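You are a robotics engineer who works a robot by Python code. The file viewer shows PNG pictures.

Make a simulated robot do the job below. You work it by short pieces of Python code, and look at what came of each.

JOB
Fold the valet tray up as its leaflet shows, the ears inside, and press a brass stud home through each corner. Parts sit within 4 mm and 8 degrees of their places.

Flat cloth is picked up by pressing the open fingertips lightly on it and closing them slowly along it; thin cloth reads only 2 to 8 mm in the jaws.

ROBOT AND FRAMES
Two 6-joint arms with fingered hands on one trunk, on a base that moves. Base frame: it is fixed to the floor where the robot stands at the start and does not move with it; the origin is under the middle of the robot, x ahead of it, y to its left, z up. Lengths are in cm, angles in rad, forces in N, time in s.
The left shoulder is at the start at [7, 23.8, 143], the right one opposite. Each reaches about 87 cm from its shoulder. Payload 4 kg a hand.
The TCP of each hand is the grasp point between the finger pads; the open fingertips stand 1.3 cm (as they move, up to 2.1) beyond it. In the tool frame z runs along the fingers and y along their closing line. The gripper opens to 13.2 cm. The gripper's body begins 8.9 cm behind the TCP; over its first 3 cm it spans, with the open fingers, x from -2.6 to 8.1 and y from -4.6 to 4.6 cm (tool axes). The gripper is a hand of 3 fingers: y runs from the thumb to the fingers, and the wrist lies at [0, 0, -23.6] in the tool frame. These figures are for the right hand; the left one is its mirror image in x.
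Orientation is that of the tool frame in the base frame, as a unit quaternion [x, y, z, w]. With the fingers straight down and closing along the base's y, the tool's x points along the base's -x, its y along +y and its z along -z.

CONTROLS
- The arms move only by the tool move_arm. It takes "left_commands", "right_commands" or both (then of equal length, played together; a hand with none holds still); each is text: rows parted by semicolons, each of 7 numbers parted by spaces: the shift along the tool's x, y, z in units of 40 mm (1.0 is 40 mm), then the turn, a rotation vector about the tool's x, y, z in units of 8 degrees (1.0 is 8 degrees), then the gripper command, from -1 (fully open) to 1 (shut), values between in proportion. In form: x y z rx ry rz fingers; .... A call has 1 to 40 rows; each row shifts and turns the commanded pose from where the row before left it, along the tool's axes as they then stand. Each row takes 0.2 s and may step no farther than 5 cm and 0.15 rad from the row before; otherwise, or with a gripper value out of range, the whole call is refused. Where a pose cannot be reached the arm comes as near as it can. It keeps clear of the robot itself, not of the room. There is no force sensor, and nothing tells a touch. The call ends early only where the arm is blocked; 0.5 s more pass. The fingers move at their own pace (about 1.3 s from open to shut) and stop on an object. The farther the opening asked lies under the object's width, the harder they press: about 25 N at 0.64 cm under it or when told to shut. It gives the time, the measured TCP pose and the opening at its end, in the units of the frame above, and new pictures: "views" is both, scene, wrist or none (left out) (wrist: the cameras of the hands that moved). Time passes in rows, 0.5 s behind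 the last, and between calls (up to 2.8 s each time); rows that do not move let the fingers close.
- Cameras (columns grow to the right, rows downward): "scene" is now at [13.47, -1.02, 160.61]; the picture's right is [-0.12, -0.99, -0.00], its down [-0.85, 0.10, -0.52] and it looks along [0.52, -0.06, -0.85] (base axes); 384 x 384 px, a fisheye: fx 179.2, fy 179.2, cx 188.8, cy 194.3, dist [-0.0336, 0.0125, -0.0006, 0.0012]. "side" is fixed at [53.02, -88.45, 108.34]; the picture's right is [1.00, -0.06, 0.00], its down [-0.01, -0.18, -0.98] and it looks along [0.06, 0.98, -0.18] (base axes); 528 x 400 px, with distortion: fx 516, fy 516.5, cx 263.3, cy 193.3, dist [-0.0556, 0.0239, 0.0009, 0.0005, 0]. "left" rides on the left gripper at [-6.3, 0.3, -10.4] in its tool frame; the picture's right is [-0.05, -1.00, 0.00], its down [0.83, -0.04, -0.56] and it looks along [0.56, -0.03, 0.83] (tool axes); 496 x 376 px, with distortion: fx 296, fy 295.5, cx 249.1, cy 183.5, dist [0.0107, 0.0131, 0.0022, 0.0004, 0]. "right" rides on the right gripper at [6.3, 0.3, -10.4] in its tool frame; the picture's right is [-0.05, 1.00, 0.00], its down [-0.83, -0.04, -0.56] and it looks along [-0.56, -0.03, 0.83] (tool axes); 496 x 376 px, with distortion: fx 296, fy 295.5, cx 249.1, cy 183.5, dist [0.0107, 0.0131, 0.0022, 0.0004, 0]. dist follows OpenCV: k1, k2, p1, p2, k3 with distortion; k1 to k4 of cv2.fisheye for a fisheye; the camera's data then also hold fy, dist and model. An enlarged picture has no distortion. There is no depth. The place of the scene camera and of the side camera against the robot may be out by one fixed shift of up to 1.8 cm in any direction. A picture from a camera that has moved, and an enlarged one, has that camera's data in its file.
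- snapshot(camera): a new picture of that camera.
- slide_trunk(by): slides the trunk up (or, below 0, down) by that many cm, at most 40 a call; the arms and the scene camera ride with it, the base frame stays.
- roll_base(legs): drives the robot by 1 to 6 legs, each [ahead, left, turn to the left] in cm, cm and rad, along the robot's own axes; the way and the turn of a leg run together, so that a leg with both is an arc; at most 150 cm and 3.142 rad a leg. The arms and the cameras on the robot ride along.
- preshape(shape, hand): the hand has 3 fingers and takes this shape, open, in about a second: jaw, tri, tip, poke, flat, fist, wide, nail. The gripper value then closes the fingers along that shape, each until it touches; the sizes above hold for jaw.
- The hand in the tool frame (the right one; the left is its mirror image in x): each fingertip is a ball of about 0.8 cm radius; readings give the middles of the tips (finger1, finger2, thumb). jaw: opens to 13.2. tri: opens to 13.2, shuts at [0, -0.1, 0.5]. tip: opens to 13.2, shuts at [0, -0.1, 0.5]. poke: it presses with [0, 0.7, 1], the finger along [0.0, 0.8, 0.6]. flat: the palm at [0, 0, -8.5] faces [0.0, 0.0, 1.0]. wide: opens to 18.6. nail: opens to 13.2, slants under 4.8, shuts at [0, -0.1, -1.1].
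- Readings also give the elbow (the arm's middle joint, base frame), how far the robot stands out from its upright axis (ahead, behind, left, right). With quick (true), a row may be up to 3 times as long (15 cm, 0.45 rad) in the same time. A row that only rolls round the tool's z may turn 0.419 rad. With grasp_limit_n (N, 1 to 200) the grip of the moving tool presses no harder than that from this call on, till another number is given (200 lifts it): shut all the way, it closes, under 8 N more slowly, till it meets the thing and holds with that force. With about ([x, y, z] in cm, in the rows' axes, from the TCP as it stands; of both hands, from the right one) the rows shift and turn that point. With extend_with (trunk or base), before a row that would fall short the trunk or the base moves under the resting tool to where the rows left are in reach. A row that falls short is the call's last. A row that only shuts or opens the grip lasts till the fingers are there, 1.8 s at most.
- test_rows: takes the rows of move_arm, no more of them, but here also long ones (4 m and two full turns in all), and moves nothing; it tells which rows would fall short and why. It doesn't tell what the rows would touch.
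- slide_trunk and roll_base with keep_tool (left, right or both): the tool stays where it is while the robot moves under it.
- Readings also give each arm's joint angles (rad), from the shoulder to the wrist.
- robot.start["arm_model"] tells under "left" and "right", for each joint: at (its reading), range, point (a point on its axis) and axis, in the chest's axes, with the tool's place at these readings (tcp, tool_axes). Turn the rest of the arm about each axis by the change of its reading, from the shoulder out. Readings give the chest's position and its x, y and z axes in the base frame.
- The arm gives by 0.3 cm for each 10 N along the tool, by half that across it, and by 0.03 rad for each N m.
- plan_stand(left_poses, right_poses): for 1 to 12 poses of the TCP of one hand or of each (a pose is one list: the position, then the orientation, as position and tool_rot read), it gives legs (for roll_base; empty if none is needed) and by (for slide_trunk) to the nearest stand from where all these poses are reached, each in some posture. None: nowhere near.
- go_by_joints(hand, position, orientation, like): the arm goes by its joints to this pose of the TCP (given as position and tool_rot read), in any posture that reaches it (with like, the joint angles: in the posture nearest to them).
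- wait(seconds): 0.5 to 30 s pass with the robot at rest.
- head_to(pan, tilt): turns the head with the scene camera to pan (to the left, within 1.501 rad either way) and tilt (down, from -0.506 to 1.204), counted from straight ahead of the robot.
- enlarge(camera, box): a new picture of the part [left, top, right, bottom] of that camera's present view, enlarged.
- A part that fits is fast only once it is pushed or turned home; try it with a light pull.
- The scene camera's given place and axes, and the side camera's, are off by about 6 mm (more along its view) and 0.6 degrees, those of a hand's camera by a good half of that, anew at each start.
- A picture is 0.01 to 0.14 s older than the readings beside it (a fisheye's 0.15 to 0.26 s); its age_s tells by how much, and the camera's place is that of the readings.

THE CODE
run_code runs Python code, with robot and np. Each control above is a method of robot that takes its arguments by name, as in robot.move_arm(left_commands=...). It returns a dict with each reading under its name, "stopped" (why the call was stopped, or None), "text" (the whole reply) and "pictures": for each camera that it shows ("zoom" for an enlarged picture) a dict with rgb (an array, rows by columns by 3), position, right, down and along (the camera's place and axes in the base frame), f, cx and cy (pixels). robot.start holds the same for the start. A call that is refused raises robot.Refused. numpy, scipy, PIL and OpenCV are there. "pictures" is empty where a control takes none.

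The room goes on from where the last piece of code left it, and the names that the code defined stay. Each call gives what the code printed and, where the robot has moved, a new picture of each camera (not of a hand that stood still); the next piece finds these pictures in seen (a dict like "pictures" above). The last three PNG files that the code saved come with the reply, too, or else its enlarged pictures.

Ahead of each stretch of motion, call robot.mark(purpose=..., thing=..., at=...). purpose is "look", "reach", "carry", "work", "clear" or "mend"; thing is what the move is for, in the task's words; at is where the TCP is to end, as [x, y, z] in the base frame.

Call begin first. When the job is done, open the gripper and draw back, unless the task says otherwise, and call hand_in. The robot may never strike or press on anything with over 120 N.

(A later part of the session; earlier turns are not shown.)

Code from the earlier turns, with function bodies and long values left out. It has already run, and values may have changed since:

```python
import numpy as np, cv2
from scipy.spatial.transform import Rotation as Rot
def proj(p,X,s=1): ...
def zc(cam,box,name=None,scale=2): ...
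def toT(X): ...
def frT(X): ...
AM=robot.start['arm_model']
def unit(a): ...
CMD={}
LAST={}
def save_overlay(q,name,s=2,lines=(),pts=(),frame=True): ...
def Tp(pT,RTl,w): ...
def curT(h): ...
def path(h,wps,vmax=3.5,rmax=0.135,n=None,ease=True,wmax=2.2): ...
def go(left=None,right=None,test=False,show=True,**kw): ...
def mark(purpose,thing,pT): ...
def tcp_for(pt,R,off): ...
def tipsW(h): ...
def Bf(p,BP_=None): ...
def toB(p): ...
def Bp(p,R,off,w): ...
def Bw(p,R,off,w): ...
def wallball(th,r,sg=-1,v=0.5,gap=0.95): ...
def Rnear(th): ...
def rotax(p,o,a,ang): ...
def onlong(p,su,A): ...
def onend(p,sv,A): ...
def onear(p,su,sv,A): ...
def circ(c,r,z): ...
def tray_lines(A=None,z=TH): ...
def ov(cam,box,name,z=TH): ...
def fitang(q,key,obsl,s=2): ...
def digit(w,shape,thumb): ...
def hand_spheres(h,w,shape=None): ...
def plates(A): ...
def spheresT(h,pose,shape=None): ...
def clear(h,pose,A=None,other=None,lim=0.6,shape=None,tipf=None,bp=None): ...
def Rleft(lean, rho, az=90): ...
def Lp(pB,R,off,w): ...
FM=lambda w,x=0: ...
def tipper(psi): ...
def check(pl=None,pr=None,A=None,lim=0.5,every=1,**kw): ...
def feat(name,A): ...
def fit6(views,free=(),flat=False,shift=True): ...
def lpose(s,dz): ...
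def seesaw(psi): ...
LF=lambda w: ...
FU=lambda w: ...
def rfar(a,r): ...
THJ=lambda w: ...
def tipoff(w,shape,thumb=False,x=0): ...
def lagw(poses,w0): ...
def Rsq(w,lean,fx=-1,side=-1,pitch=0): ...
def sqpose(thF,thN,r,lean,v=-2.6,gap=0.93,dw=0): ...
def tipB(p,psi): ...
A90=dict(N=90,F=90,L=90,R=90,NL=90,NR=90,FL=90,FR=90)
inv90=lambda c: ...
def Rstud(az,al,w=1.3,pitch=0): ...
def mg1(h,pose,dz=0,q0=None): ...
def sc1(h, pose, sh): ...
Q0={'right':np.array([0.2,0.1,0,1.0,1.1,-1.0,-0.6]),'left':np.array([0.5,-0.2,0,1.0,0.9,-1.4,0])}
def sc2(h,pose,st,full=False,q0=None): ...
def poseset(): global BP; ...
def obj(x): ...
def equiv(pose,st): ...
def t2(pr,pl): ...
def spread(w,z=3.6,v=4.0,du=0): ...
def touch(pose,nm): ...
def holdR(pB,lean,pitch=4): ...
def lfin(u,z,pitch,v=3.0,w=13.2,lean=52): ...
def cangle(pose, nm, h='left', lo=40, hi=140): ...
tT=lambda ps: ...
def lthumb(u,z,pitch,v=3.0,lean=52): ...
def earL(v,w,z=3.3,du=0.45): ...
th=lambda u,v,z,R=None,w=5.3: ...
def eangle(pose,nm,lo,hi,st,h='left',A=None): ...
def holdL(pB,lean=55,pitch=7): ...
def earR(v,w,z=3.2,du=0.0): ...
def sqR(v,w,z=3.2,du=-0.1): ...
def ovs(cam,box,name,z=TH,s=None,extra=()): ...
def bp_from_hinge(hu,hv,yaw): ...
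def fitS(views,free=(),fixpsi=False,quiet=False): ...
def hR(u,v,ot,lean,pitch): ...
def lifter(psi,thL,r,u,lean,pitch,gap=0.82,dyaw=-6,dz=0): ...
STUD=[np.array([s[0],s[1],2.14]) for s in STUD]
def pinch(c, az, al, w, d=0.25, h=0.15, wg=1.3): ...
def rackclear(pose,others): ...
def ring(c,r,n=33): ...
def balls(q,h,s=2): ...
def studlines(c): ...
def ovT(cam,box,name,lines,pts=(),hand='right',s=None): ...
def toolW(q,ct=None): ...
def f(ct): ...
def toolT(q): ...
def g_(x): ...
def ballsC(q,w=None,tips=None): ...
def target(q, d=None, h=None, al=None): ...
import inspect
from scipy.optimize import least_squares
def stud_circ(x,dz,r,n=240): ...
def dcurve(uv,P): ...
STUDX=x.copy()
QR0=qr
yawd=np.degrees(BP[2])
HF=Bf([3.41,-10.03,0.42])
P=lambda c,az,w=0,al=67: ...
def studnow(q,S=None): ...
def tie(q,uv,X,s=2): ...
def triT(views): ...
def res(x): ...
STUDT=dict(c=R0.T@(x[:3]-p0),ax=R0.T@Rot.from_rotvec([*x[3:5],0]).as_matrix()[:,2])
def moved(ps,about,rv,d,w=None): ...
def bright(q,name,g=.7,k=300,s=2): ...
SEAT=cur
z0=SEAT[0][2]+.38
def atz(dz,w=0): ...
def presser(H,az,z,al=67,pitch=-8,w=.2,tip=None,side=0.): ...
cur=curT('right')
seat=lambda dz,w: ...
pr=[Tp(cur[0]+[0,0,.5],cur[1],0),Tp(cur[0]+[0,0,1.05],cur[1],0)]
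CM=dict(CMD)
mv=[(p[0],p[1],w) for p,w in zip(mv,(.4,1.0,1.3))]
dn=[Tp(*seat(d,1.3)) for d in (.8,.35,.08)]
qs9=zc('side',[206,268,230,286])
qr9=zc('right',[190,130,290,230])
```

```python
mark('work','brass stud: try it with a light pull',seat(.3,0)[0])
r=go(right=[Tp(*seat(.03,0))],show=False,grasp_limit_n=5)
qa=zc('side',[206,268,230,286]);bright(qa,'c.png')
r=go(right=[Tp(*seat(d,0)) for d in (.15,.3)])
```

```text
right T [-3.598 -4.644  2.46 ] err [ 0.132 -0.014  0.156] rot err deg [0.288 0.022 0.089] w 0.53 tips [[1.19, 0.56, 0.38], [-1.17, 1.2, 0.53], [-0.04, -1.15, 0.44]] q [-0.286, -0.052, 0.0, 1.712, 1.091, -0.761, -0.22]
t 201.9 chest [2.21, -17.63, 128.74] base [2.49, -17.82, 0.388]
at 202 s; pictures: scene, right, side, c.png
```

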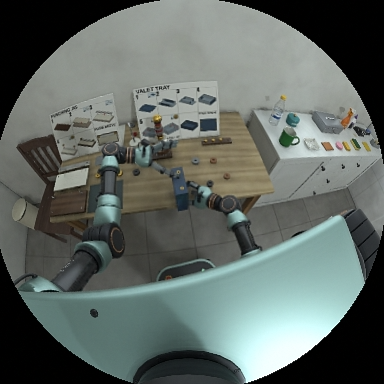

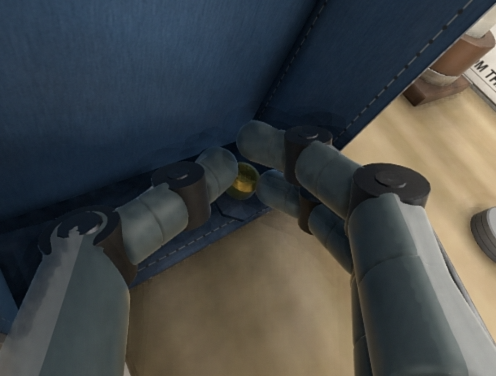

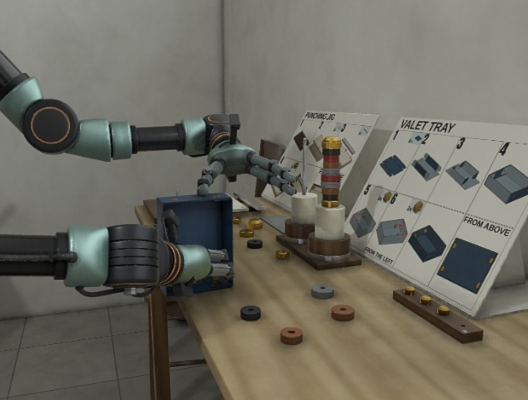

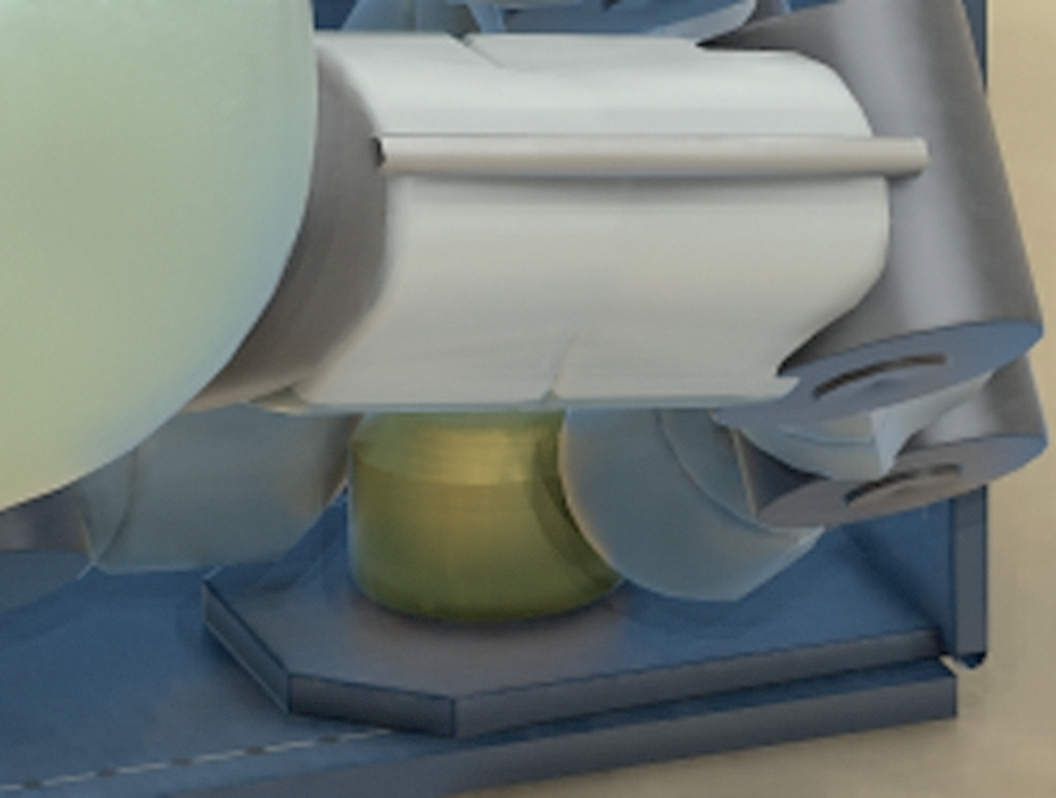

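```python
qs9=zc('side',[206,268,230,286]);bright(qs9,'a.png')
qr9=zc('right',[190,130,290,230]);bright(qr9,'b.png',.8,280)
print(toT(tipsW('right'))-HF,toolT(qr9)[0],curT('right')[0])
```

```text
[[ 0.066  0.358  3.104]
 [ 0.827 -1.143  1.324]
 [-1.139  0.571  1.388]] [-3.583 -4.349  2.267] [-3.73  -4.63   2.304]
at 202 s; pictures: a.png, b.png
```

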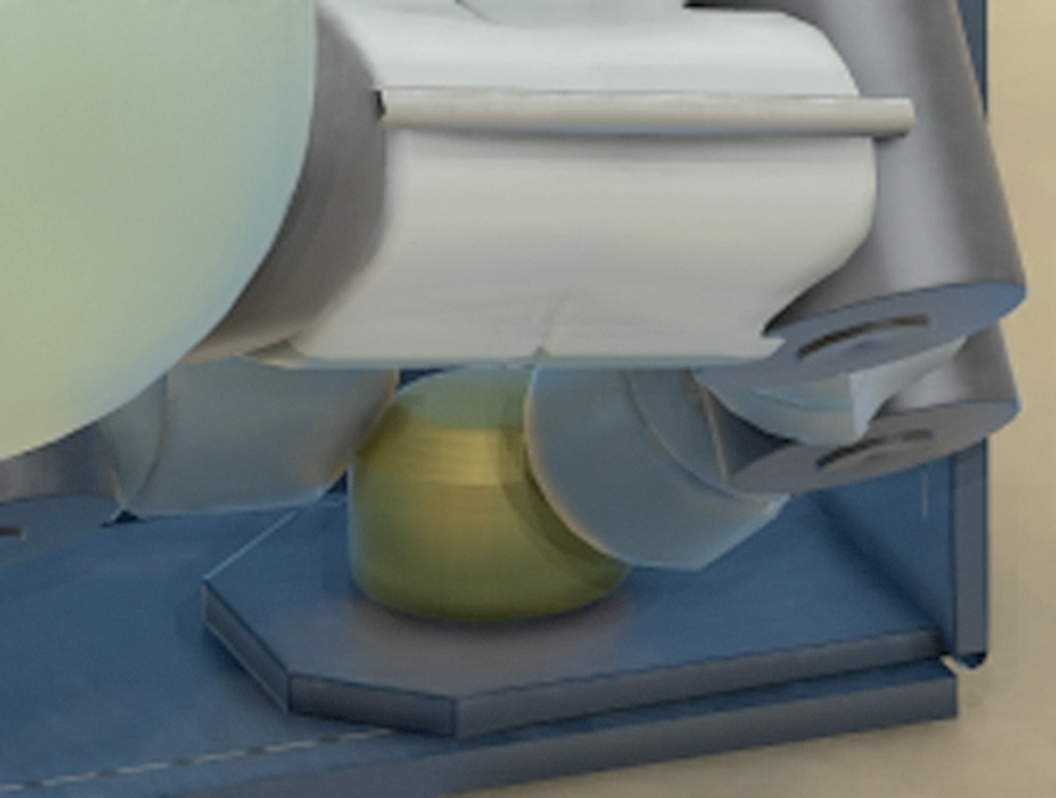

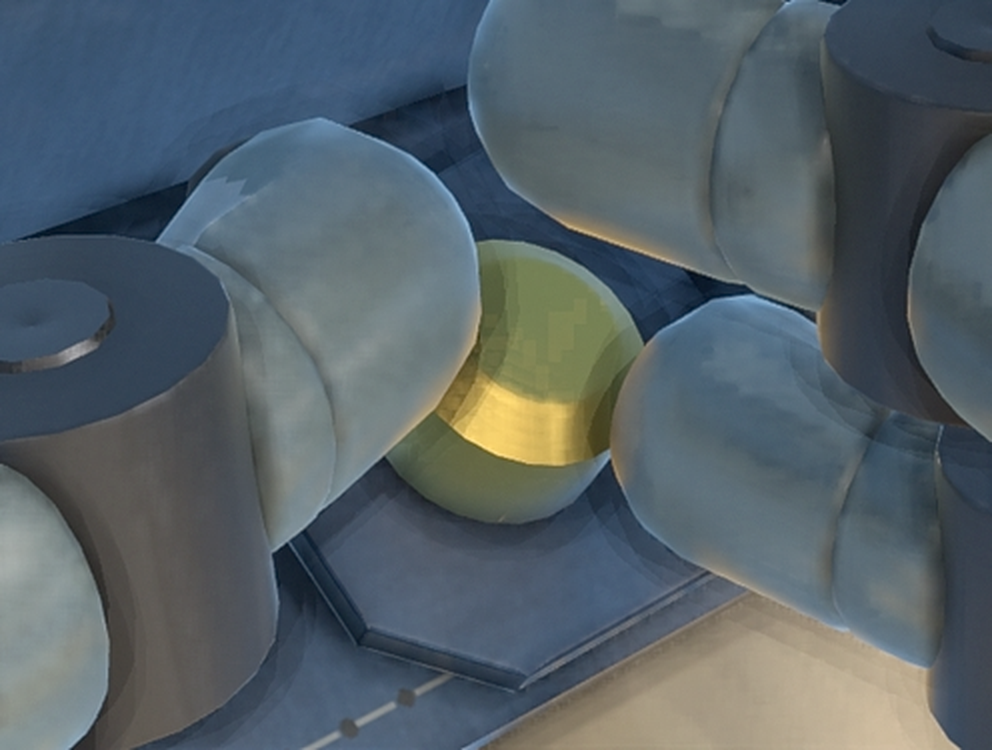

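```python
HN=Bf([-3.41,-10.03,0.42])+[.07,0,0]
def pinchN(dz,phi,al,w,pitch=3,d=.4,H=None):
    H=HN if H is None else H;az=yawd-90+phi;R,off=Rstud(az,al,1.3,pitch);n=np.array([np.cos(np.radians(az)),np.sin(np.radians(az)),0])
    return (tcp_for(H+[0,0,.76+.15+dz]+d*n,R,off),R,w)
for phi in (30,35,40,45):
  for al in (64,67,70,73):
    out=[]
    for dz,w in ((0,.85),(0,1.3),(2,.85)):
        ps=Tp(*pinchN(dz,phi,al,w));c=clear('right',ps,A90,CMD['left'],.5,tipf=inv90);out.append({k:v[0] for k,v in c.items() if k not in('endR','earNR','table') or v[0][1] not in ('f- nail','f- tip','th nail','th tip','th dist','f- dist')})
    print(phi,al,out[1],out[2],mg1('right',Tp(*pinchN(0,phi,al,0)),0,Q0['right']),mg1('right',Tp(*pinchN(2,phi,al,0)),0,Q0['right'])[:24])
```

```text
30 64 {'wallN': (-0.11, 'th nail')} {'wallN': (-0.07, 'th nail')} e0.0 j2 +0.22 lim 0.11 q[0.35, 0.06, 1.01, 1.05, -1.9, -0.86] e0.0 j2 +0.22 lim 0.07 q
30 67 {'wallN': (-0.11, 'th nail')} {'wallN': (-0.07, 'th nail')} e0.0 j2 +0.24 lim 0.11 q[0.38, 0.06, 0.92, 1.09, -1.9, -0.9] e0.0 j2 +0.23 lim 0.07 q
30 70 {'wallN': (-0.11, 'th nail')} {'wallN': (-0.08, 'th nail')} e0.0 j2 +0.25 lim 0.10 q[0.42, 0.07, 0.83, 1.12, -1.91, -0.94] e0.0 j2 +0.25 lim 0.07 q
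30 73 {'table': (0.45, 'th dip'), 'wallN': (-0.11, 'th nail')} {'wallN': (-0.08, 'th nail')} e0.0 j2 +0.27 lim 0.10 q[0.46, 0.07, 0.72, 1.14, -1.91, -0.99] e0.0 j2 +0.26 lim 0.06 q
35 64 {'wallN': (-0.11, 'th nail')} {'wallN': (0.03, 'th nail')} e0.0 j2 +0.23 lim 0.07 q[0.42, 0.04, 0.9, 0.99, -1.94, -0.94] e0.0 j2 +0.22 lim 0.02 q
35 67 {'wallN': (-0.11, 'th nail')} {'wallN': (0.03, 'th nail')} e0.0 j2 +0.24 lim 0.06 q[0.46, 0.04, 0.8, 1.02, -1.94, -0.98] e0.0 j2 +0.23 lim 0.02 q
35 70 {'table': (0.35, 'th pip'), 'wallN': (-0.11, 'th nail')} {'wallN': (0.02, 'th nail')} e0.0 j2 +0.26 lim 0.07 q[0.51, 0.05, 0.69, 1.04, -1.94, -1.03] e0.0 j2 +0.25 lim 0.02 q
35 73 {'table': (0.11, 'th pip'), 'wallN': (-0.11, 'th nail')} {'wallN': (0.02, 'th nail')} e0.0 j2 +0.28 lim 0.07 q[0.57, 0.05, 0.54, 1.05, -1.94, -1.1] e0.0 j2 +0.27 lim 0.02 q
40 64 {'wallN': (0.02, 'th nail')} {'wallN': (0.15, 'th nail')} e0.0 j2 +0.23 lim 0.03 q[0.5, 0.02, 0.78, 0.92, -1.98, -1.03] e0.5 j2 +0.22 lim 0.00 q
40 67 {'table': (0.44, 'th dip'), 'wallN': (0.01, 'th nail')} {'wallN': (0.14, 'th nail')} e0.0 j2 +0.24 lim 0.04 q[0.55, 0.02, 0.66, 0.94, -1.97, -1.07] e0.5 j2 +0.24 lim 0.00 q
40 70 {'table': (0.27, 'th pip'), 'wallN': (0.01, 'th nail')} {'wallN': (0.14, 'th nail')} e0.0 j2 +0.26 lim 0.05 q[0.62, 0.03, 0.5, 0.95, -1.95, -1.14] e0.4 j2 +0.25 lim 0.00 q
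40 73 {'table': (0.02, 'th pip'), 'wallN': (0.0, 'th nail')} {'wallN': (0.14, 'th nail')} e0.2 j2 +0.30 lim 0.12 q[0.76, 0.03, 0.19, 0.93, -1.89, -1.28] e0.1 j2 +0.27 lim 0.00 q
45 64 {'wallN': (0.18, 'th nail')} {'wallN': (0.28, 'th nail')} e0.0 j2 +0.22 lim 0.02 q[0.59, -0.0, 0.64, 0.84, -1.99, -1.12] e1.1 j2 +0.23 lim 0.00 q
45 67 {'table': (0.43, 'th dip'), 'wallN': (0.17, 'th nail')} {'wallN': (0.27, 'th nail')} e0.0 j2 +0.25 lim 0.04 q[0.66, 0.0, 0.47, 0.85, -1.97, -1.19] e0.8 j2 +0.24 lim 0.00 q
45 70 {'table': (0.27, 'th pip'), 'wallN': (0.16, 'th nail')} {'wallN': (0.27, 'th nail')} e0.3 j2 +0.29 lim 0.11 q[0.79, 0.01, 0.19, 0.84, -1.9, -1.3] e0.3 j2 +0.26 lim 0.00 q
45 73 {'table': (0.02, 'th pip'), 'wallN': (0.16, 'th nail')} {'wallN': (0.27, 'th nail')} e0.9 j2 +0.29 lim 0.09 q[0.78, 0.02, 0.19, 0.87, -1.91, -1.3] e0.1 j2 +0.29 lim 0.05 q
at 202 s; pictures: none, as the robot has not moved
```

```python
for dz in (0,-3,3):
  for phi in (36,38,40,43):
    print(dz,phi,[ (al,h,mg1('right',Tp(*pinchN(h,phi,al,0)),dz,Q0['right'])[:22]) for al in (68,) for h in (0,1.0,1.7)])
print(LAST['trunk travel left (down, up)'],AM['right']['range'])
print(mg1('left',CMD['left'],0,Q0['left']),mg1('left',CMD['left'],-3,Q0['left']))
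```

```text
0 36 [(68, 0, 'e0.0 j2 +0.25 lim 0.06'), (68, 1.0, 'e0.0 j2 +0.24 lim 0.03'), (68, 1.7, 'e0.0 j2 +0.24 lim 0.02')]
0 38 [(68, 0, 'e0.0 j2 +0.25 lim 0.05'), (68, 1.0, 'e0.0 j2 +0.25 lim 0.02'), (68, 1.7, 'e0.0 j2 +0.24 lim 0.00')]
0 40 [(68, 0, 'e0.0 j2 +0.25 lim 0.04'), (68, 1.0, 'e0.0 j2 +0.24 lim 0.01'), (68, 1.7, 'e0.3 j2 +0.24 lim 0.00')]
0 43 [(68, 0, 'e0.0 j2 +0.25 lim 0.04'), (68, 1.0, 'e0.0 j2 +0.24 lim 0.00'), (68, 1.7, 'e0.5 j2 +0.25 lim 0.00')]
-3 36 [(68, 0, 'e0.3 j2 +0.24 lim 0.00'), (68, 1.0, 'e0.7 j2 +0.23 lim 0.00'), (68, 1.7, 'e1.1 j2 +0.23 lim 0.00')]
-3 38 [(68, 0, 'e0.7 j2 +0.24 lim 0.00'), (68, 1.0, 'e1.3 j2 +0.23 lim 0.00'), (68, 1.7, 'e1.6 j2 +0.23 lim 0.00')]
-3 40 [(68, 0, 'e1.1 j2 +0.24 lim 0.00'), (68, 1.0, 'e1.8 j2 +0.24 lim 0.00'), (68, 1.7, 'e2.1 j2 +0.23 lim 0.00')]
-3 43 [(68, 0, 'e1.4 j2 +0.25 lim 0.00'), (68, 1.0, 'e2.0 j2 +0.27 lim 0.00'), (68, 1.7, 'e2.3 j2 +0.28 lim 0.00')]
3 36 [(68, 0, 'e0.0 j2 +0.27 lim 0.17'), (68, 1.0, 'e0.0 j2 +0.26 lim 0.12'), (68, 1.7, 'e0.0 j2 +0.26 lim 0.10')]
3 38 [(68, 0, 'e0.0 j2 +0.29 lim 0.15'), (68, 1.0, 'e0.0 j2 +0.26 lim 0.12'), (68, 1.7, 'e0.0 j2 +0.26 lim 0.09')]
3 40 [(68, 0, 'e0.3 j2 +0.29 lim 0.15'), (68, 1.0, 'e0.0 j2 +0.27 lim 0.14'), (68, 1.7, 'e0.0 j2 +0.26 lim 0.10')]
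3 43 [(68, 0, 'e0.8 j2 +0.28 lim 0.15'), (68, 1.0, 'e0.4 j2 +0.28 lim 0.15'), (68, 1.7, 'e0.1 j2 +0.29 lim 0.15')]
[-73.1, 20.9] [[-1.15192, 2.96706], [-0.40143, 2.56563], [0.0, 0.0], [0.03491, 2.51327], [-2.86234, 2.86234], [-2.00713, 2.00713], [-3.00197, 3.00197]]
e0.0 j2 +0.04 lim 0.22 q[0.56, -0.18, 1.01, 1.12, -1.64, -0.05] e0.0 j2 +0.03 lim 0.21 q[0.55, -0.19, 1.11, 1.12, -1.67, 0.04]
at 202 s; pictures: none, as the robot has not moved
```

```python
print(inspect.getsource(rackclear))
cur=curT('right')
C3=STUD[2]+[-.11,.33,0];C3[2]=2.04
g3=pinch(C3,-158,67,2.2,.3,.1);nr=np.array([np.cos(np.radians(-158)),np.sin(np.radians(-158)),0])
rel=[Tp(cur[0]+[0,0,.0],cur[1],1.1),Tp(cur[0]+[-.1,-.25,.6],cur[1],1.1)]
CM=dict(CMD);CMD['right']=list(rel[-1])
wps=[(cur[0]+[-.7,-2.4,1.4],cur[1],1.1),P(HF+[-.8,-8,3.8],-134,1.6),P([8,-20,5.2],-146,2.2),pinch(C3+2.5*nr+[0,0,2.0],-158,67,2.2,.3,.1),pinch(C3+.5*nr+[0,0,.55],-158,67,2.2,.3,.1)]
mv=path('right',wps,vmax=3.0);CMD['right']=CM['right']
pr=rel+mv+[Tp(*pinch(C3+[0,0,.12],-158,67,2.2,.3,.1))]
check(None,pr,A90,tipf=inv90,lim=.3)
for ps in pr[-5:]: print(np.round(tT(ps)[0],2),rackclear(ps,STUD[:2]))
go(right=pr,test=True);
```

```text
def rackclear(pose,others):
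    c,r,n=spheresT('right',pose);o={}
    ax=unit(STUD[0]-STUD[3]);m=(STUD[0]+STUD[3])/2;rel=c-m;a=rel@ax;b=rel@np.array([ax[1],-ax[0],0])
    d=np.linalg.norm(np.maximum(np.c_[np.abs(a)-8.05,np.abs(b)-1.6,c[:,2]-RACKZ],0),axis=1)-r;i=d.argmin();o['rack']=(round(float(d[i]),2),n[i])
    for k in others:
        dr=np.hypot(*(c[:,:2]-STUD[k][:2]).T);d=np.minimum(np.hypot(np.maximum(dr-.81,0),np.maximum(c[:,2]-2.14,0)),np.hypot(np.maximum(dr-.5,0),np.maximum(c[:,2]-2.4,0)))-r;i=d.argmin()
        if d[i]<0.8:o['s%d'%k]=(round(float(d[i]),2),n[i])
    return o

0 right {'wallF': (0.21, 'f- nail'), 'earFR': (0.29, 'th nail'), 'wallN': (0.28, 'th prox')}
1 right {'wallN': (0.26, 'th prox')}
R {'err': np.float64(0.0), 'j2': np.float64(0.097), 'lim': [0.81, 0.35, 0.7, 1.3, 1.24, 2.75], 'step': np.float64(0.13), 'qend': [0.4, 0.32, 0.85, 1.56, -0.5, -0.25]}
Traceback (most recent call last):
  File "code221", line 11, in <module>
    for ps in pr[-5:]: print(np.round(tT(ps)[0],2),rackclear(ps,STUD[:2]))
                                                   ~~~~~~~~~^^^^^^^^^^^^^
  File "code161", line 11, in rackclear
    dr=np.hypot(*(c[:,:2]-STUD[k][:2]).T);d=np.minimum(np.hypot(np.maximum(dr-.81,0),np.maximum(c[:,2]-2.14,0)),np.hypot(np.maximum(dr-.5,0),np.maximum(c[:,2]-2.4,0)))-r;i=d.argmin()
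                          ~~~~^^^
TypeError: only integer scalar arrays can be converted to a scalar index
at 202 s; pictures: none, as the robot has not moved
```

```python
for ps in pr[-6:]: print(np.round(tT(ps)[0],2),rackclear(ps,[0,1]),rackclear(ps,[2]))
print(len(pr));go(right=pr,test=True);
```

```text
[ 14.53 -26.28   5.32] {'rack': (4.92, 'f- nail')} {'rack': (4.92, 'f- nail')}
[ 16.61 -28.1    5.11] {'rack': (3.2, 'f- nail')} {'rack': (3.2, 'f- nail')}
[ 18.69 -29.91   4.91] {'rack': (2.19, 'f- nail')} {'rack': (2.19, 'f- nail')}
[ 20.35 -30.06   4.05] {'rack': (0.98, 'th nail')} {'rack': (0.98, 'th nail')}
[ 21.18 -29.72   3.4 ] {'rack': (0.28, 'th nail')} {'rack': (0.28, 'th nail'), 's2': (0.41, 'f- tip')}
[ 21.64 -29.53   2.97] {'rack': (-0.13, 'th tip'), 's1': (0.47, 'th nail')} {'rack': (-0.13, 'th tip'), 's2': (0.09, 'f- tip')}
19
19 rows: every row is in reach
right fingertips at the last pose, as now bent (base frame): [[81.5, -22.2, 82.1], [81.9, -23.8, 80.2], [80.3, -21.8, 80.5]]
at 202 s; pictures: scene, side
```

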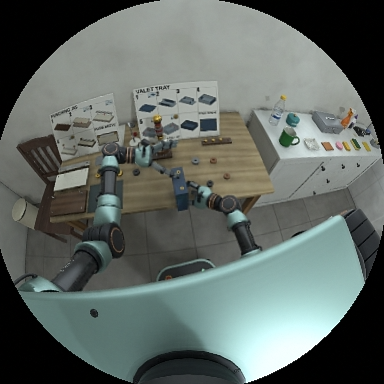

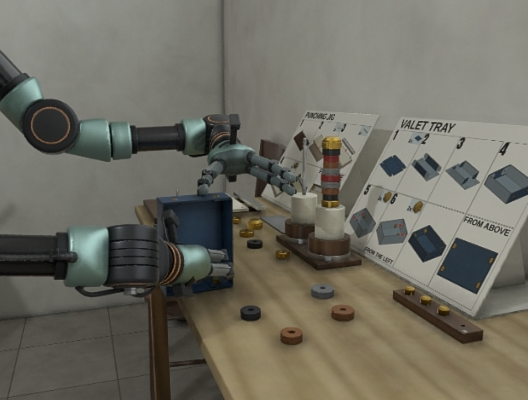

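```python
mark('reach','second brass stud in the rack',tT(pr[-1])[0])
r=go(right=pr,grasp_limit_n=7)
```

```text
right T [ 21.879 -29.546   3.2  ] err [ 0.234 -0.012  0.234] rot err deg [ 0.417 -0.1    0.109] w 2.21 tips [[1.23, 1.89, 0.48], [-1.28, 1.82, 0.48], [-0.04, -1.9, 0.44]] q [0.389, 0.319, 0.0, 0.874, 1.555, -0.499, -0.232]
t 206.5 chest [2.36, -17.66, 128.65] base [2.49, -17.82, 0.388]
at 206 s; pictures: scene, right, side
```

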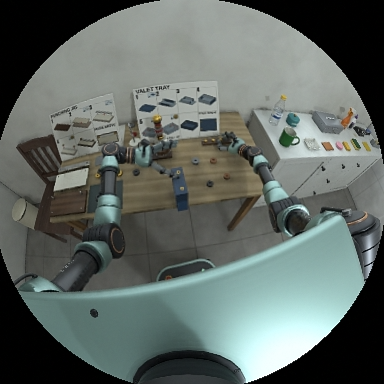

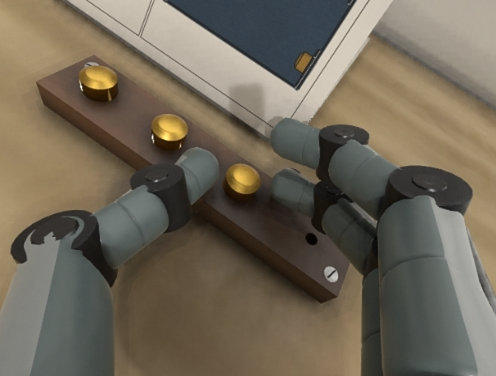

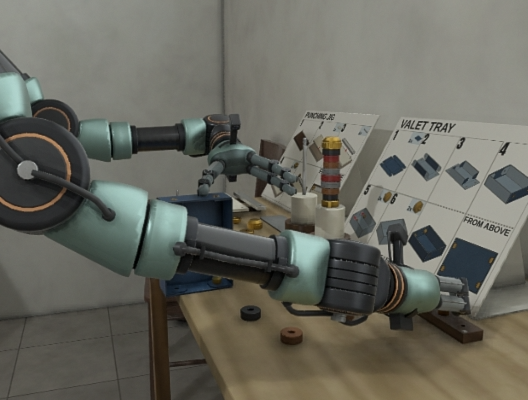

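```python
qr=zc('right',[190,130,290,230]);c,Q=target(qr);save_overlay(qr,'a.png',2,studlines(c));print(c,toolT(qr)[0],curT('right')[0])
qs=zc('side',[155,255,240,305]);bright(qs,'b.png')
qs=zc('side',[425,272,485,332]);bright(qs,'c.png',.9,270)
```

```text
[ 22.565 -29.408   2.201] [ 22.013 -29.423   3.004] [ 21.644 -29.534   2.966]
at 206 s; pictures: a.png, b.png, c.png
```

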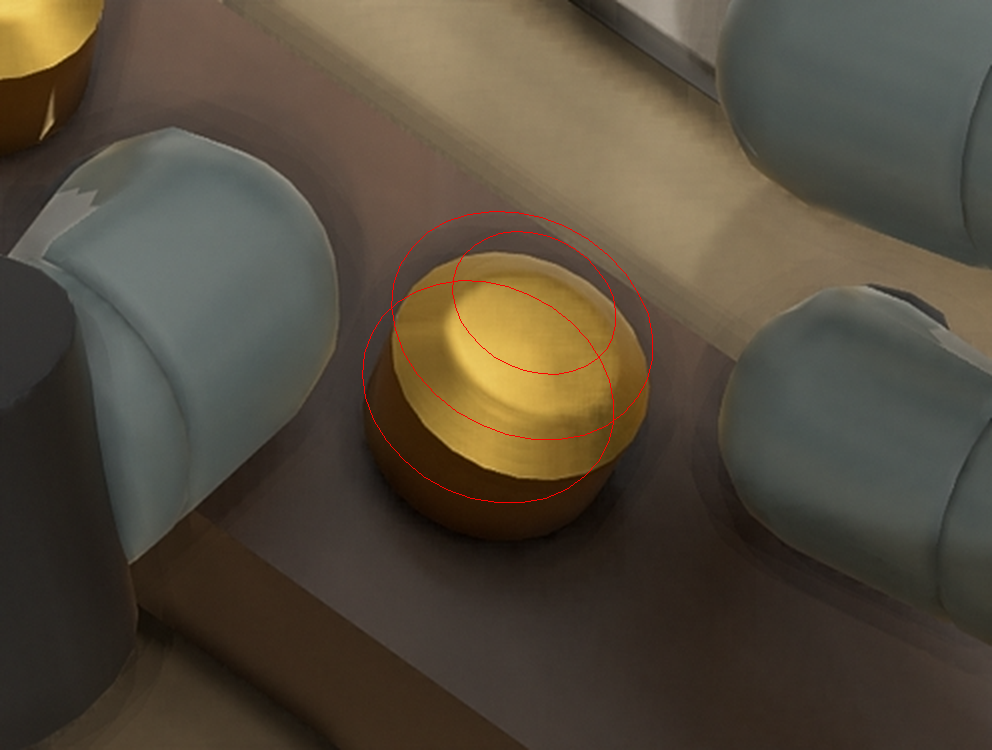

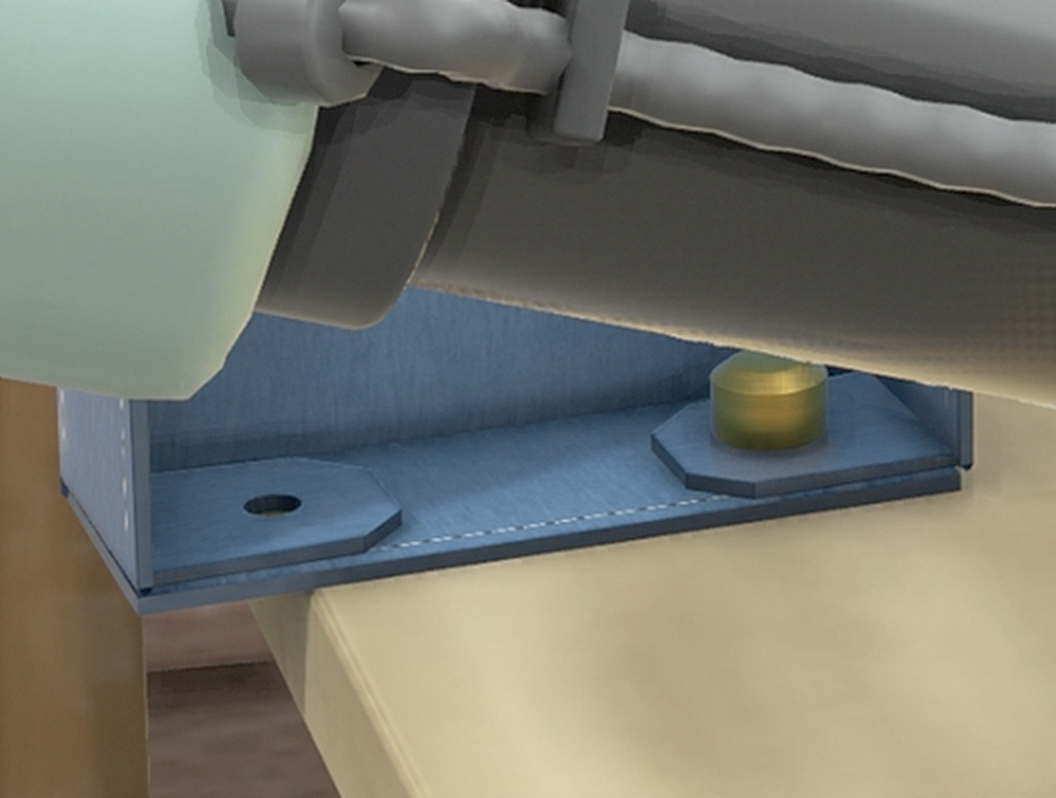

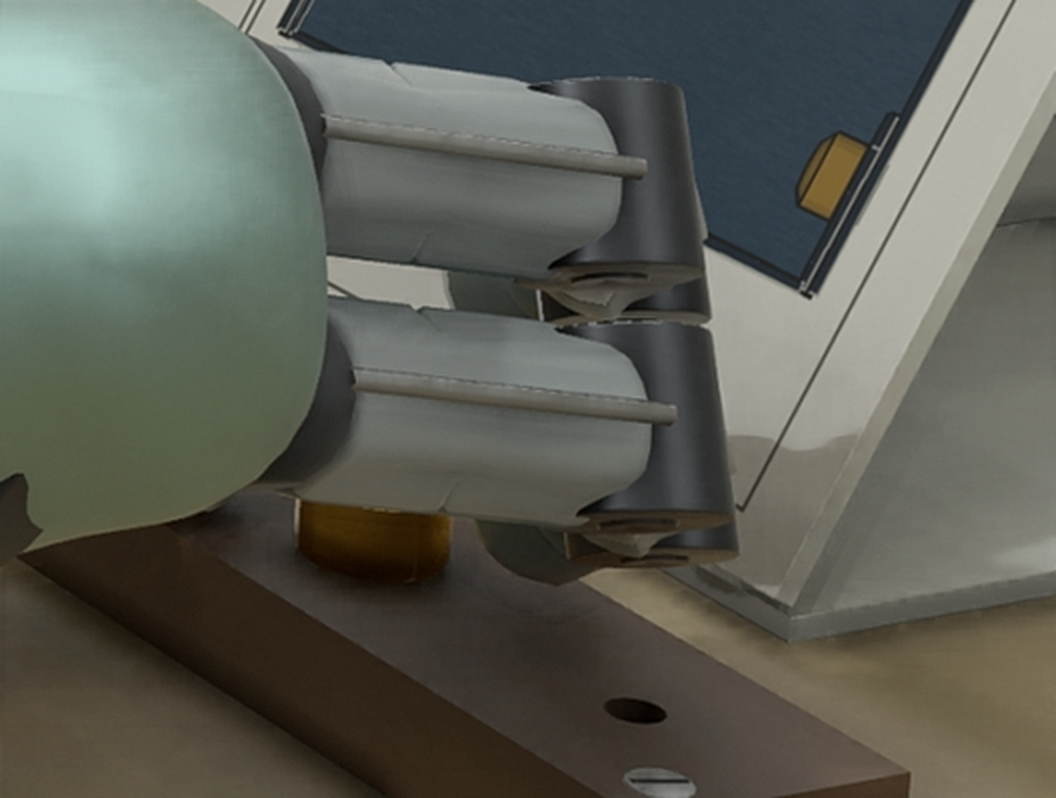

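```python
def fitrim(q,rim,bot=(),r=.794,h=.77,tilt=False):
    c0,Q=target(q)
    def f(x):
        X=np.r_[x[:3],x[3:5] if tilt else [0,0]]
        o=list(dcurve(proj(q,frT(stud_circ(X,0,r)),2),rim))
        if len(bot): o+=list(dcurve(proj(q,frT(stud_circ(X,-h,r)),2),bot))
        return np.array(o+list(x[3:5]*1))
    s=least_squares(f,[*c0,0,0],x_scale=.1);return s.x,np.round(s.fun,1),Q.T@(s.x[:3]-c0)
print(fitrim(qr,[(393,340),(397,310),(420,275),(460,255),(505,252),(560,266),(605,295),(635,330),(649,380),(640,425),(615,460),(570,478),(520,476),(470,455),(425,415),(400,375)],[(366,410),(380,465),(420,510),(470,535),(515,540),(560,527),(595,497)]))
c0,Q=target(QR0);print('first grip',Q.T@(STUDX[:3]-c0))
```

```text
(array([ 22.413, -29.531,   2.081,   0.   ,   0.   ]), array([ 0.8,  2.8,  3.6,  1.4, -1.1, -1.9, -1.7, -0. , -1.1, -0.8,  3.4,  2.8,  0.9, -2.1, -3.9, -1.1, -1.8, -1. , -0.5,  0.5,  0.7, -0.6, -0.3,  0. ,  0. ]), array([ 0.188,  0.058, -0.118]))
first grip [-0.091  0.079 -0.038]
at 206 s; pictures: none, as the robot has not moved
```

```python
cur=curT('right');g=cur[0]+.2*nr+[0,0,-.14]
mark('reach','second brass stud in the rack',g)
r=go(right=[Tp(g,cur[1],2.2)],show=False)
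r=go(right=[Tp(g,cur[1],0)],show=False,grasp_limit_n=7)
mark('carry','second brass stud out of the rack',g+[0,0,2.6])
r=go(right=[Tp(g+[0,0,d],cur[1],0) for d in (.4,1.1,1.9,2.6)])
```

```text
right T [ 21.629 -29.74    5.45 ] err [ 0.17  -0.131  0.024] rot err deg [0.332 0.003 0.2  ] w 0.51 tips [[1.22, 0.63, 0.43], [-1.17, 1.45, 0.6], [0.0, -1.08, 0.43]] q [0.34, 0.342, 0.0, 1.023, 1.393, -0.508, -0.017]
t 210.0 chest [2.41, -17.67, 128.64] base [2.49, -17.82, 0.388]
at 210 s; pictures: scene, right, side
```

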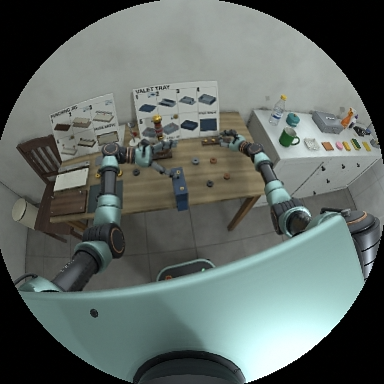

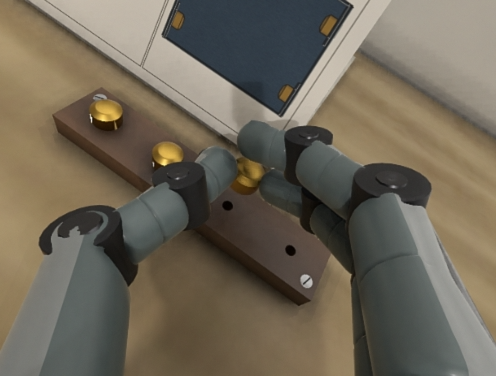

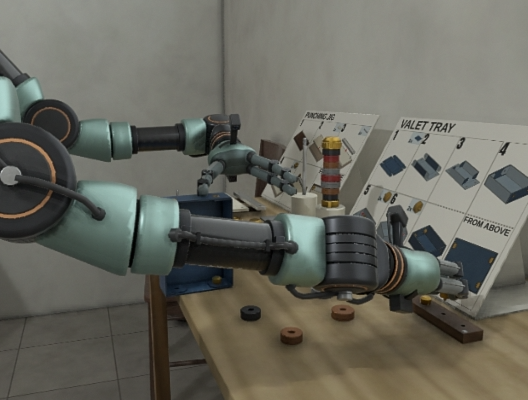

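```python
qr=zc('right',[212,156,268,200]);bright(qr,'a.png',.9,270)
qs=zc('side',[440,294,464,314]);bright(qs,'b.png',.8,290)
qrw=zc('right',[190,130,290,230],'c.png')
```

```text
at 210 s; pictures: a.png, b.png, c.png
```

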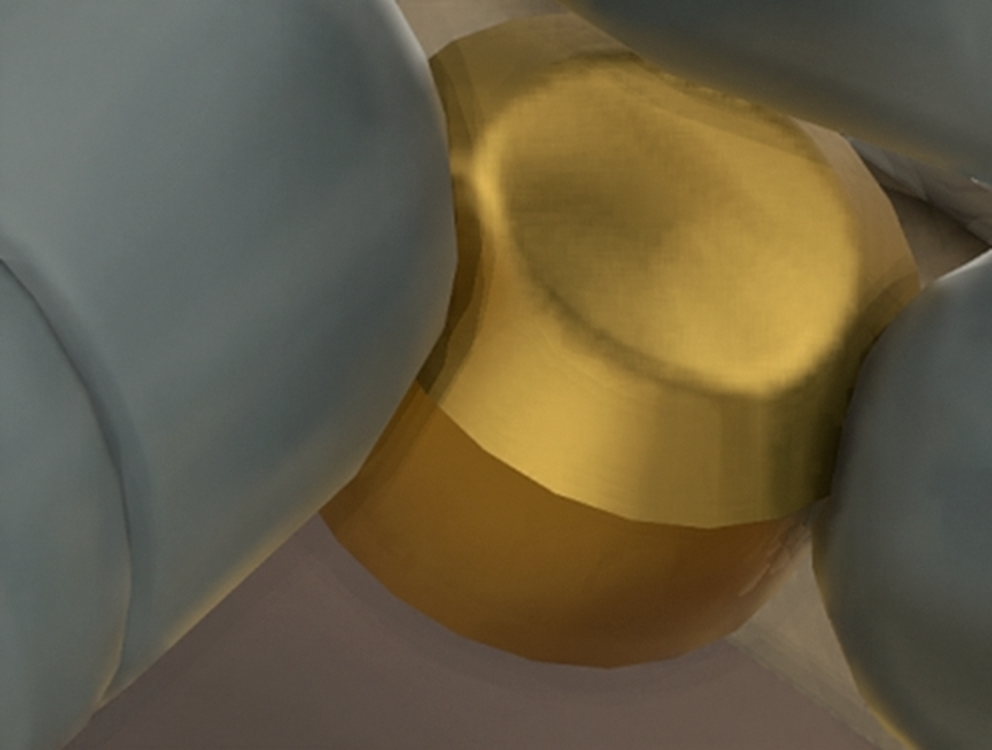

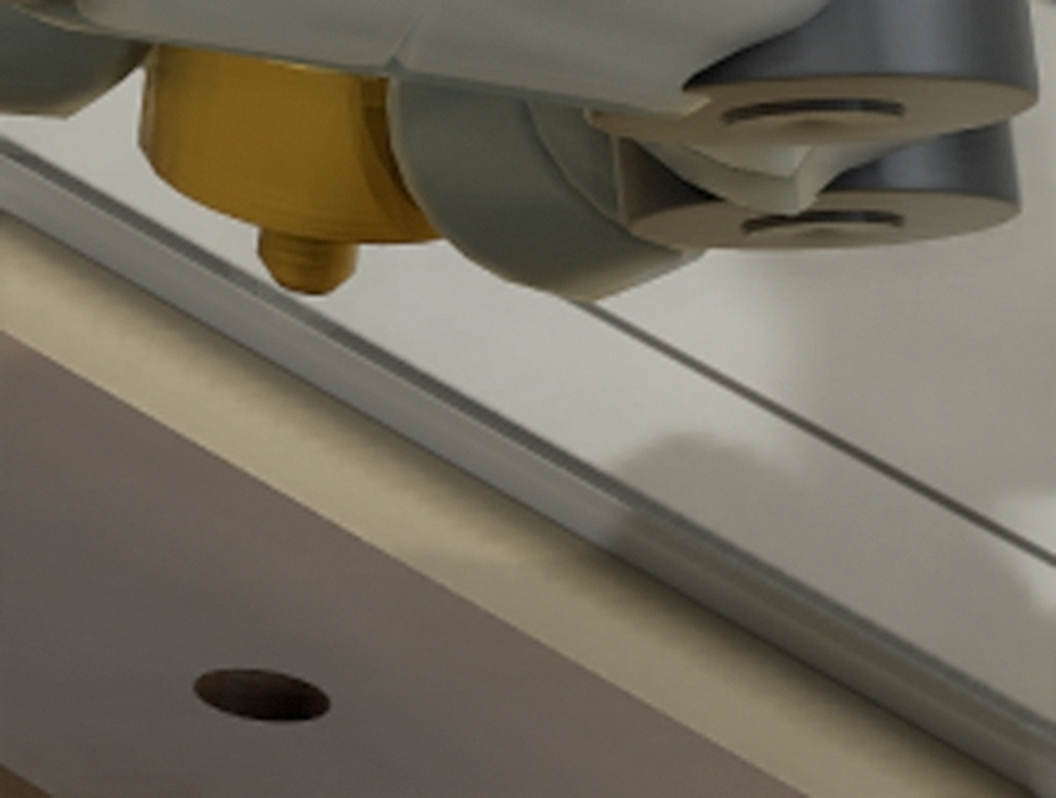

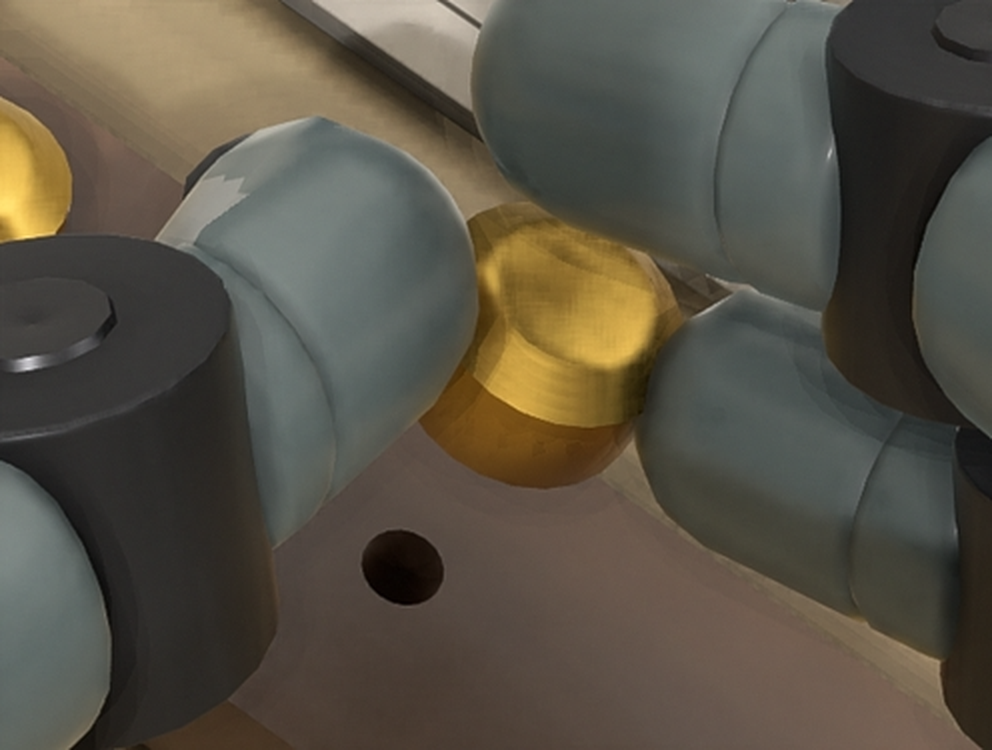

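```python
def fitheld(qr,rimR,botR,qs,botS,tipS,holeR=None,holeS=None,qh=None,rimS=(),r_=.785,h_=.765,l_=.555):
    c0,Q=target(qr)
    def res(x):
        st=x[:5];sh=x[5:8];H=x[8:11]
        r=list(dcurve(proj(qr,frT(stud_circ(st,0,r_)),2),rimR)/2)+list(dcurve(proj(qr,frT(stud_circ(st,-h_,r_)),2),botR)/2)
        r+=list(dcurve(proj(qs,frT(stud_circ(st,-h_,r_)-sh),2),botS)/2)
        if len(rimS): r+=list(dcurve(proj(qs,frT(stud_circ(st,0,r_)-sh),2),rimS)/3)
        r+=list((proj(qs,frT(stud_circ(st,-h_-l_,0,3)[0]-sh),2)-tipS)/1.5)
        r+=list((proj(qh or qr,frT(H),2)-holeR)/1.5)+list((proj(qs,frT(H-sh),2)-holeS)/1.5)+list(sh/.5)
        return np.array(r)
    s=least_squares(res,[*c0,0,0,0,0,0,*(c0-[0,0,3])],x_scale=.1);x=s.x
    ax=Rot.from_rotvec([*x[3:5],0]).as_matrix()[:,2];tip=x[:3]-ax*(h_+l_)
    p0,R0=toolT(qr);S=dict(c=R0.T@(x[:3]-p0),ax=R0.T@ax)
    print('rim',x[:3],'vs target',Q.T@(x[:3]-c0),'tilt rv',np.degrees(x[3:5]),'sh',x[5:8],'hole',x[8:11],'D',x[8:11]-tip,'res',np.round(s.fun,1))
    return S,x
S2,x=fitheld(qr,[(416,381),(478,443),(555,493),(632,519),(710,528),(785,519),(830,495),(918,285),(905,235),(870,175),(840,135),(568,13),(510,20),(455,42),(430,62)],[(320,510),(335,540),(390,593),(455,633),(530,659),(608,668),(680,657),(738,630),(785,585)],qs,[(140,150),(165,183),(205,208),(250,224),(370,243),(410,242),(440,238)],(306,286),(402,567),(262,695),qrw)
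print(S2,STUDT)
```

```text
rim [ 22.397 -29.503   4.783] vs target [-0.039  0.179  0.151] tilt rv [2.353 0.754] sh [-0.535 -0.142  0.266] hole [ 22.335 -29.392   1.435] D [-0.045  0.057 -2.029] res [ 0.1 -0.5  0.1 -0.2  0.2  1.7 -0.2 -1.1 -0.2 -1.3 -0.4  0.9  1.2  0.7 -0.9 -2.1  0.7  0.1 -0.4 -0.9 -0.5  0.1  0.7  1.1 -0.   0.1  1.   0.7 -0.3 -0.8 -1.2
  0.4 -1.   1.7 -0.9 -1.1  0.5 -1.1 -0.3  0.5]
{'c': array([-0.501,  0.204,  0.762]), 'ax': array([ 0.838,  0.382, -0.389])} {'c': array([-0.412,  0.069,  0.556]), 'ax': array([ 0.831,  0.399, -0.388])}
at 210 s; pictures: none, as the robot has not moved
```

```python
def align(a,b):
    v=np.cross(a,b);return Rot.from_rotvec(unit(v)*np.arctan2(np.linalg.norm(v),a@b)).as_matrix() if np.linalg.norm(v)>1e-9 else np.eye(3)
def studpose(S,H,h,az,w=0,delta=(0,0,0),dal=0):
    R0,_=Rstud(az,67);R=align(R0@S['ax'],np.array([0,0,1.]))@R0
    return (np.array(H)+[0,0,.76+h]-R@S['c']+delta,R,w)
c1=np.array([-.47,.08,.70]);print('delta first',np.array([-3.73,-4.63,2.0])-(HF+[.07,0,.76]-SEAT[1]@c1))
DL=np.array([-.1,-.05,.1])
azN=lambda phi:yawd-90+phi
hv=studpose(S2,HN+[.15,0,0],1.7,azN(36),delta=DL)
nN=np.array([np.cos(np.radians(azN(36))),np.sin(np.radians(azN(36))),0])
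wps=[studpose(S2,[19,-28,0],5.0,-150),studpose(S2,[5,-20,0],4.6,-105),studpose(S2,HN+[4.5,-7,0],2.6,-66,delta=DL),studpose(S2,HN+[1.3,-2.4,0],1.8,azN(34),delta=DL),hv]
pr=path('right',wps,vmax=3.0)
# judge clearance with the fingers as they stand on the stud
check(None,[(p[0],p[1],.6) for p in pr],A90,tipf=inv90,lim=.6);print(len(pr));go(right=pr,test=True);
for h in (1,.3,0): 
    ps=Tp(*studpose(S2,HN,h,azN(39),.6,DL));print(h,{k:v[0] for k,v in clear('right',ps,A90,CMD['left'],.5,tipf=inv90).items()},mg1('right',ps,0,Q0['right']))
```

```text
delta first [-0.189 -0.084  0.186]
15 right {'wallN': (0.6, 'th nail')}
16 right {'wallN': (-0.0, 'th nail')}
R {'err': np.float64(0.0), 'j2': np.float64(0.233), 'lim': [1.37, 0.44, 0.85, 1.22, 0.01, 2.09], 'step': np.float64(0.12), 'qend': [0.44, 0.04, 0.9, 1.03, -2.0, -0.91]}
17
17 rows: every row is in reach
right fingertips at the last pose, as now bent (base frame): [[42.9, -8.5, 82.8], [44.3, -7.4, 81.0], [42.8, -9.7, 81.1]]
1 {'wallN': (-0.09, 'th nail')} e0.0 j2 +0.24 lim 0.00 q[0.49, 0.03, 0.8, 0.98, -2.0, -0.99]
0.3 {'wallN': (-0.09, 'th nail'), 'endR': (0.42, 'f- nail'), 'earNR': (0.22, 'f- nail')} e0.0 j2 +0.24 lim 0.02 q[0.51, 0.03, 0.75, 0.96, -1.99, -1.02]
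0 {'table': (0.33, 'f- nail'), 'wallN': (-0.09, 'th nail'), 'endR': (0.12, 'f- nail'), 'earNR': (-0.08, 'f- nail')} e0.0 j2 +0.24 lim 0.03 q[0.51, 0.03, 0.73, 0.96, -1.98, -1.03]
at 210 s; pictures: scene, side
```

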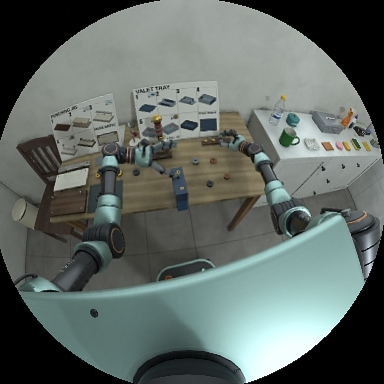

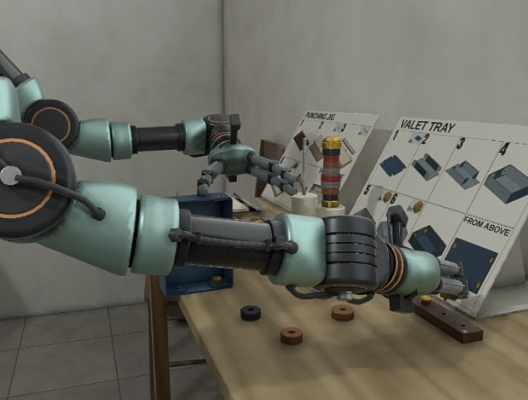

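```python
hv=studpose(S2,HN+[.3,0,0],1.65,azN(35),delta=DL)
wps[-1]=hv;pr=path('right',wps,vmax=3.0);check(None,[(p[0],p[1],.6) for p in pr],A90,tipf=inv90,lim=.6)
mark('carry','second brass stud to the near lower corner',hv[0])
r=go(right=pr)
```

```text
16 right {'wallN': (0.12, 'th nail')}
R {'err': np.float64(0.0), 'j2': np.float64(0.235), 'lim': [1.37, 0.45, 0.85, 1.22, 0.02, 2.09], 'step': np.float64(0.12), 'qend': [0.43, 0.05, 0.91, 1.04, -1.99, -0.9]}
right T [-9.47  -5.395  3.63 ] err [ 0.136 -0.008  0.061] rot err deg [ 0.372  0.012 -0.069] w 0.35 tips [[1.24, 0.49, 0.39], [-1.16, 1.29, 0.49], [0.03, -1.06, 0.58]] q [0.422, 0.049, 0.0, 0.925, 1.054, -1.988, -0.897]
t 214.6 chest [2.4, -17.62, 128.64] base [2.49, -17.82, 0.388]
at 215 s; pictures: scene, right, side
```

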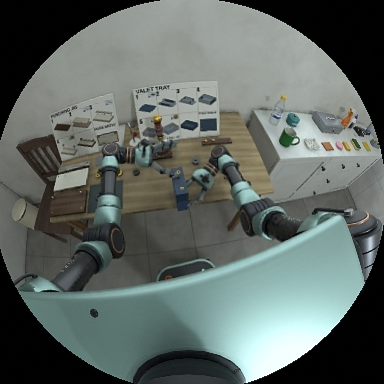

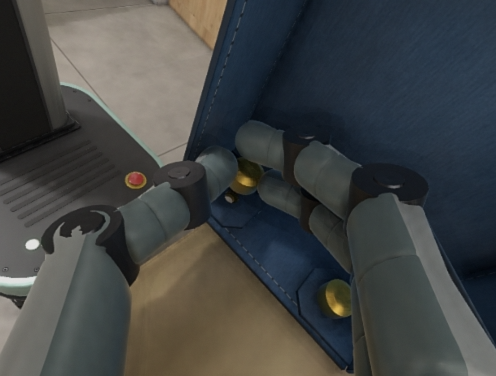

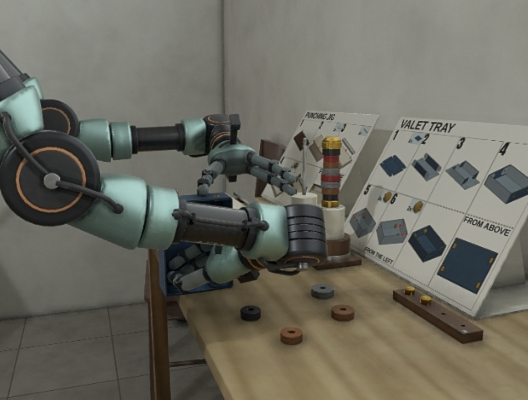

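```python
qrw=zc('right',[190,130,290,230]);bright(qrw,'a.png',.8,280)
qs=zc('side',[162,262,200,298]);bright(qs,'b.png')
qh=zc('right',[216,186,248,214]);bright(qh,'c.png',.8,280)
print(studnow(qrw,S2),toolT(qrw)[0],curT('right')[0])
```

```text
(array([-9.788, -4.554,  3.02 ]), array([ 0.003, -0.008,  1.   ]), array([-9.792, -4.544,  1.7  ])) [-9.774 -5.24   3.654] [-9.607 -5.387  3.569]
at 215 s; pictures: a.png, b.png, c.png
```

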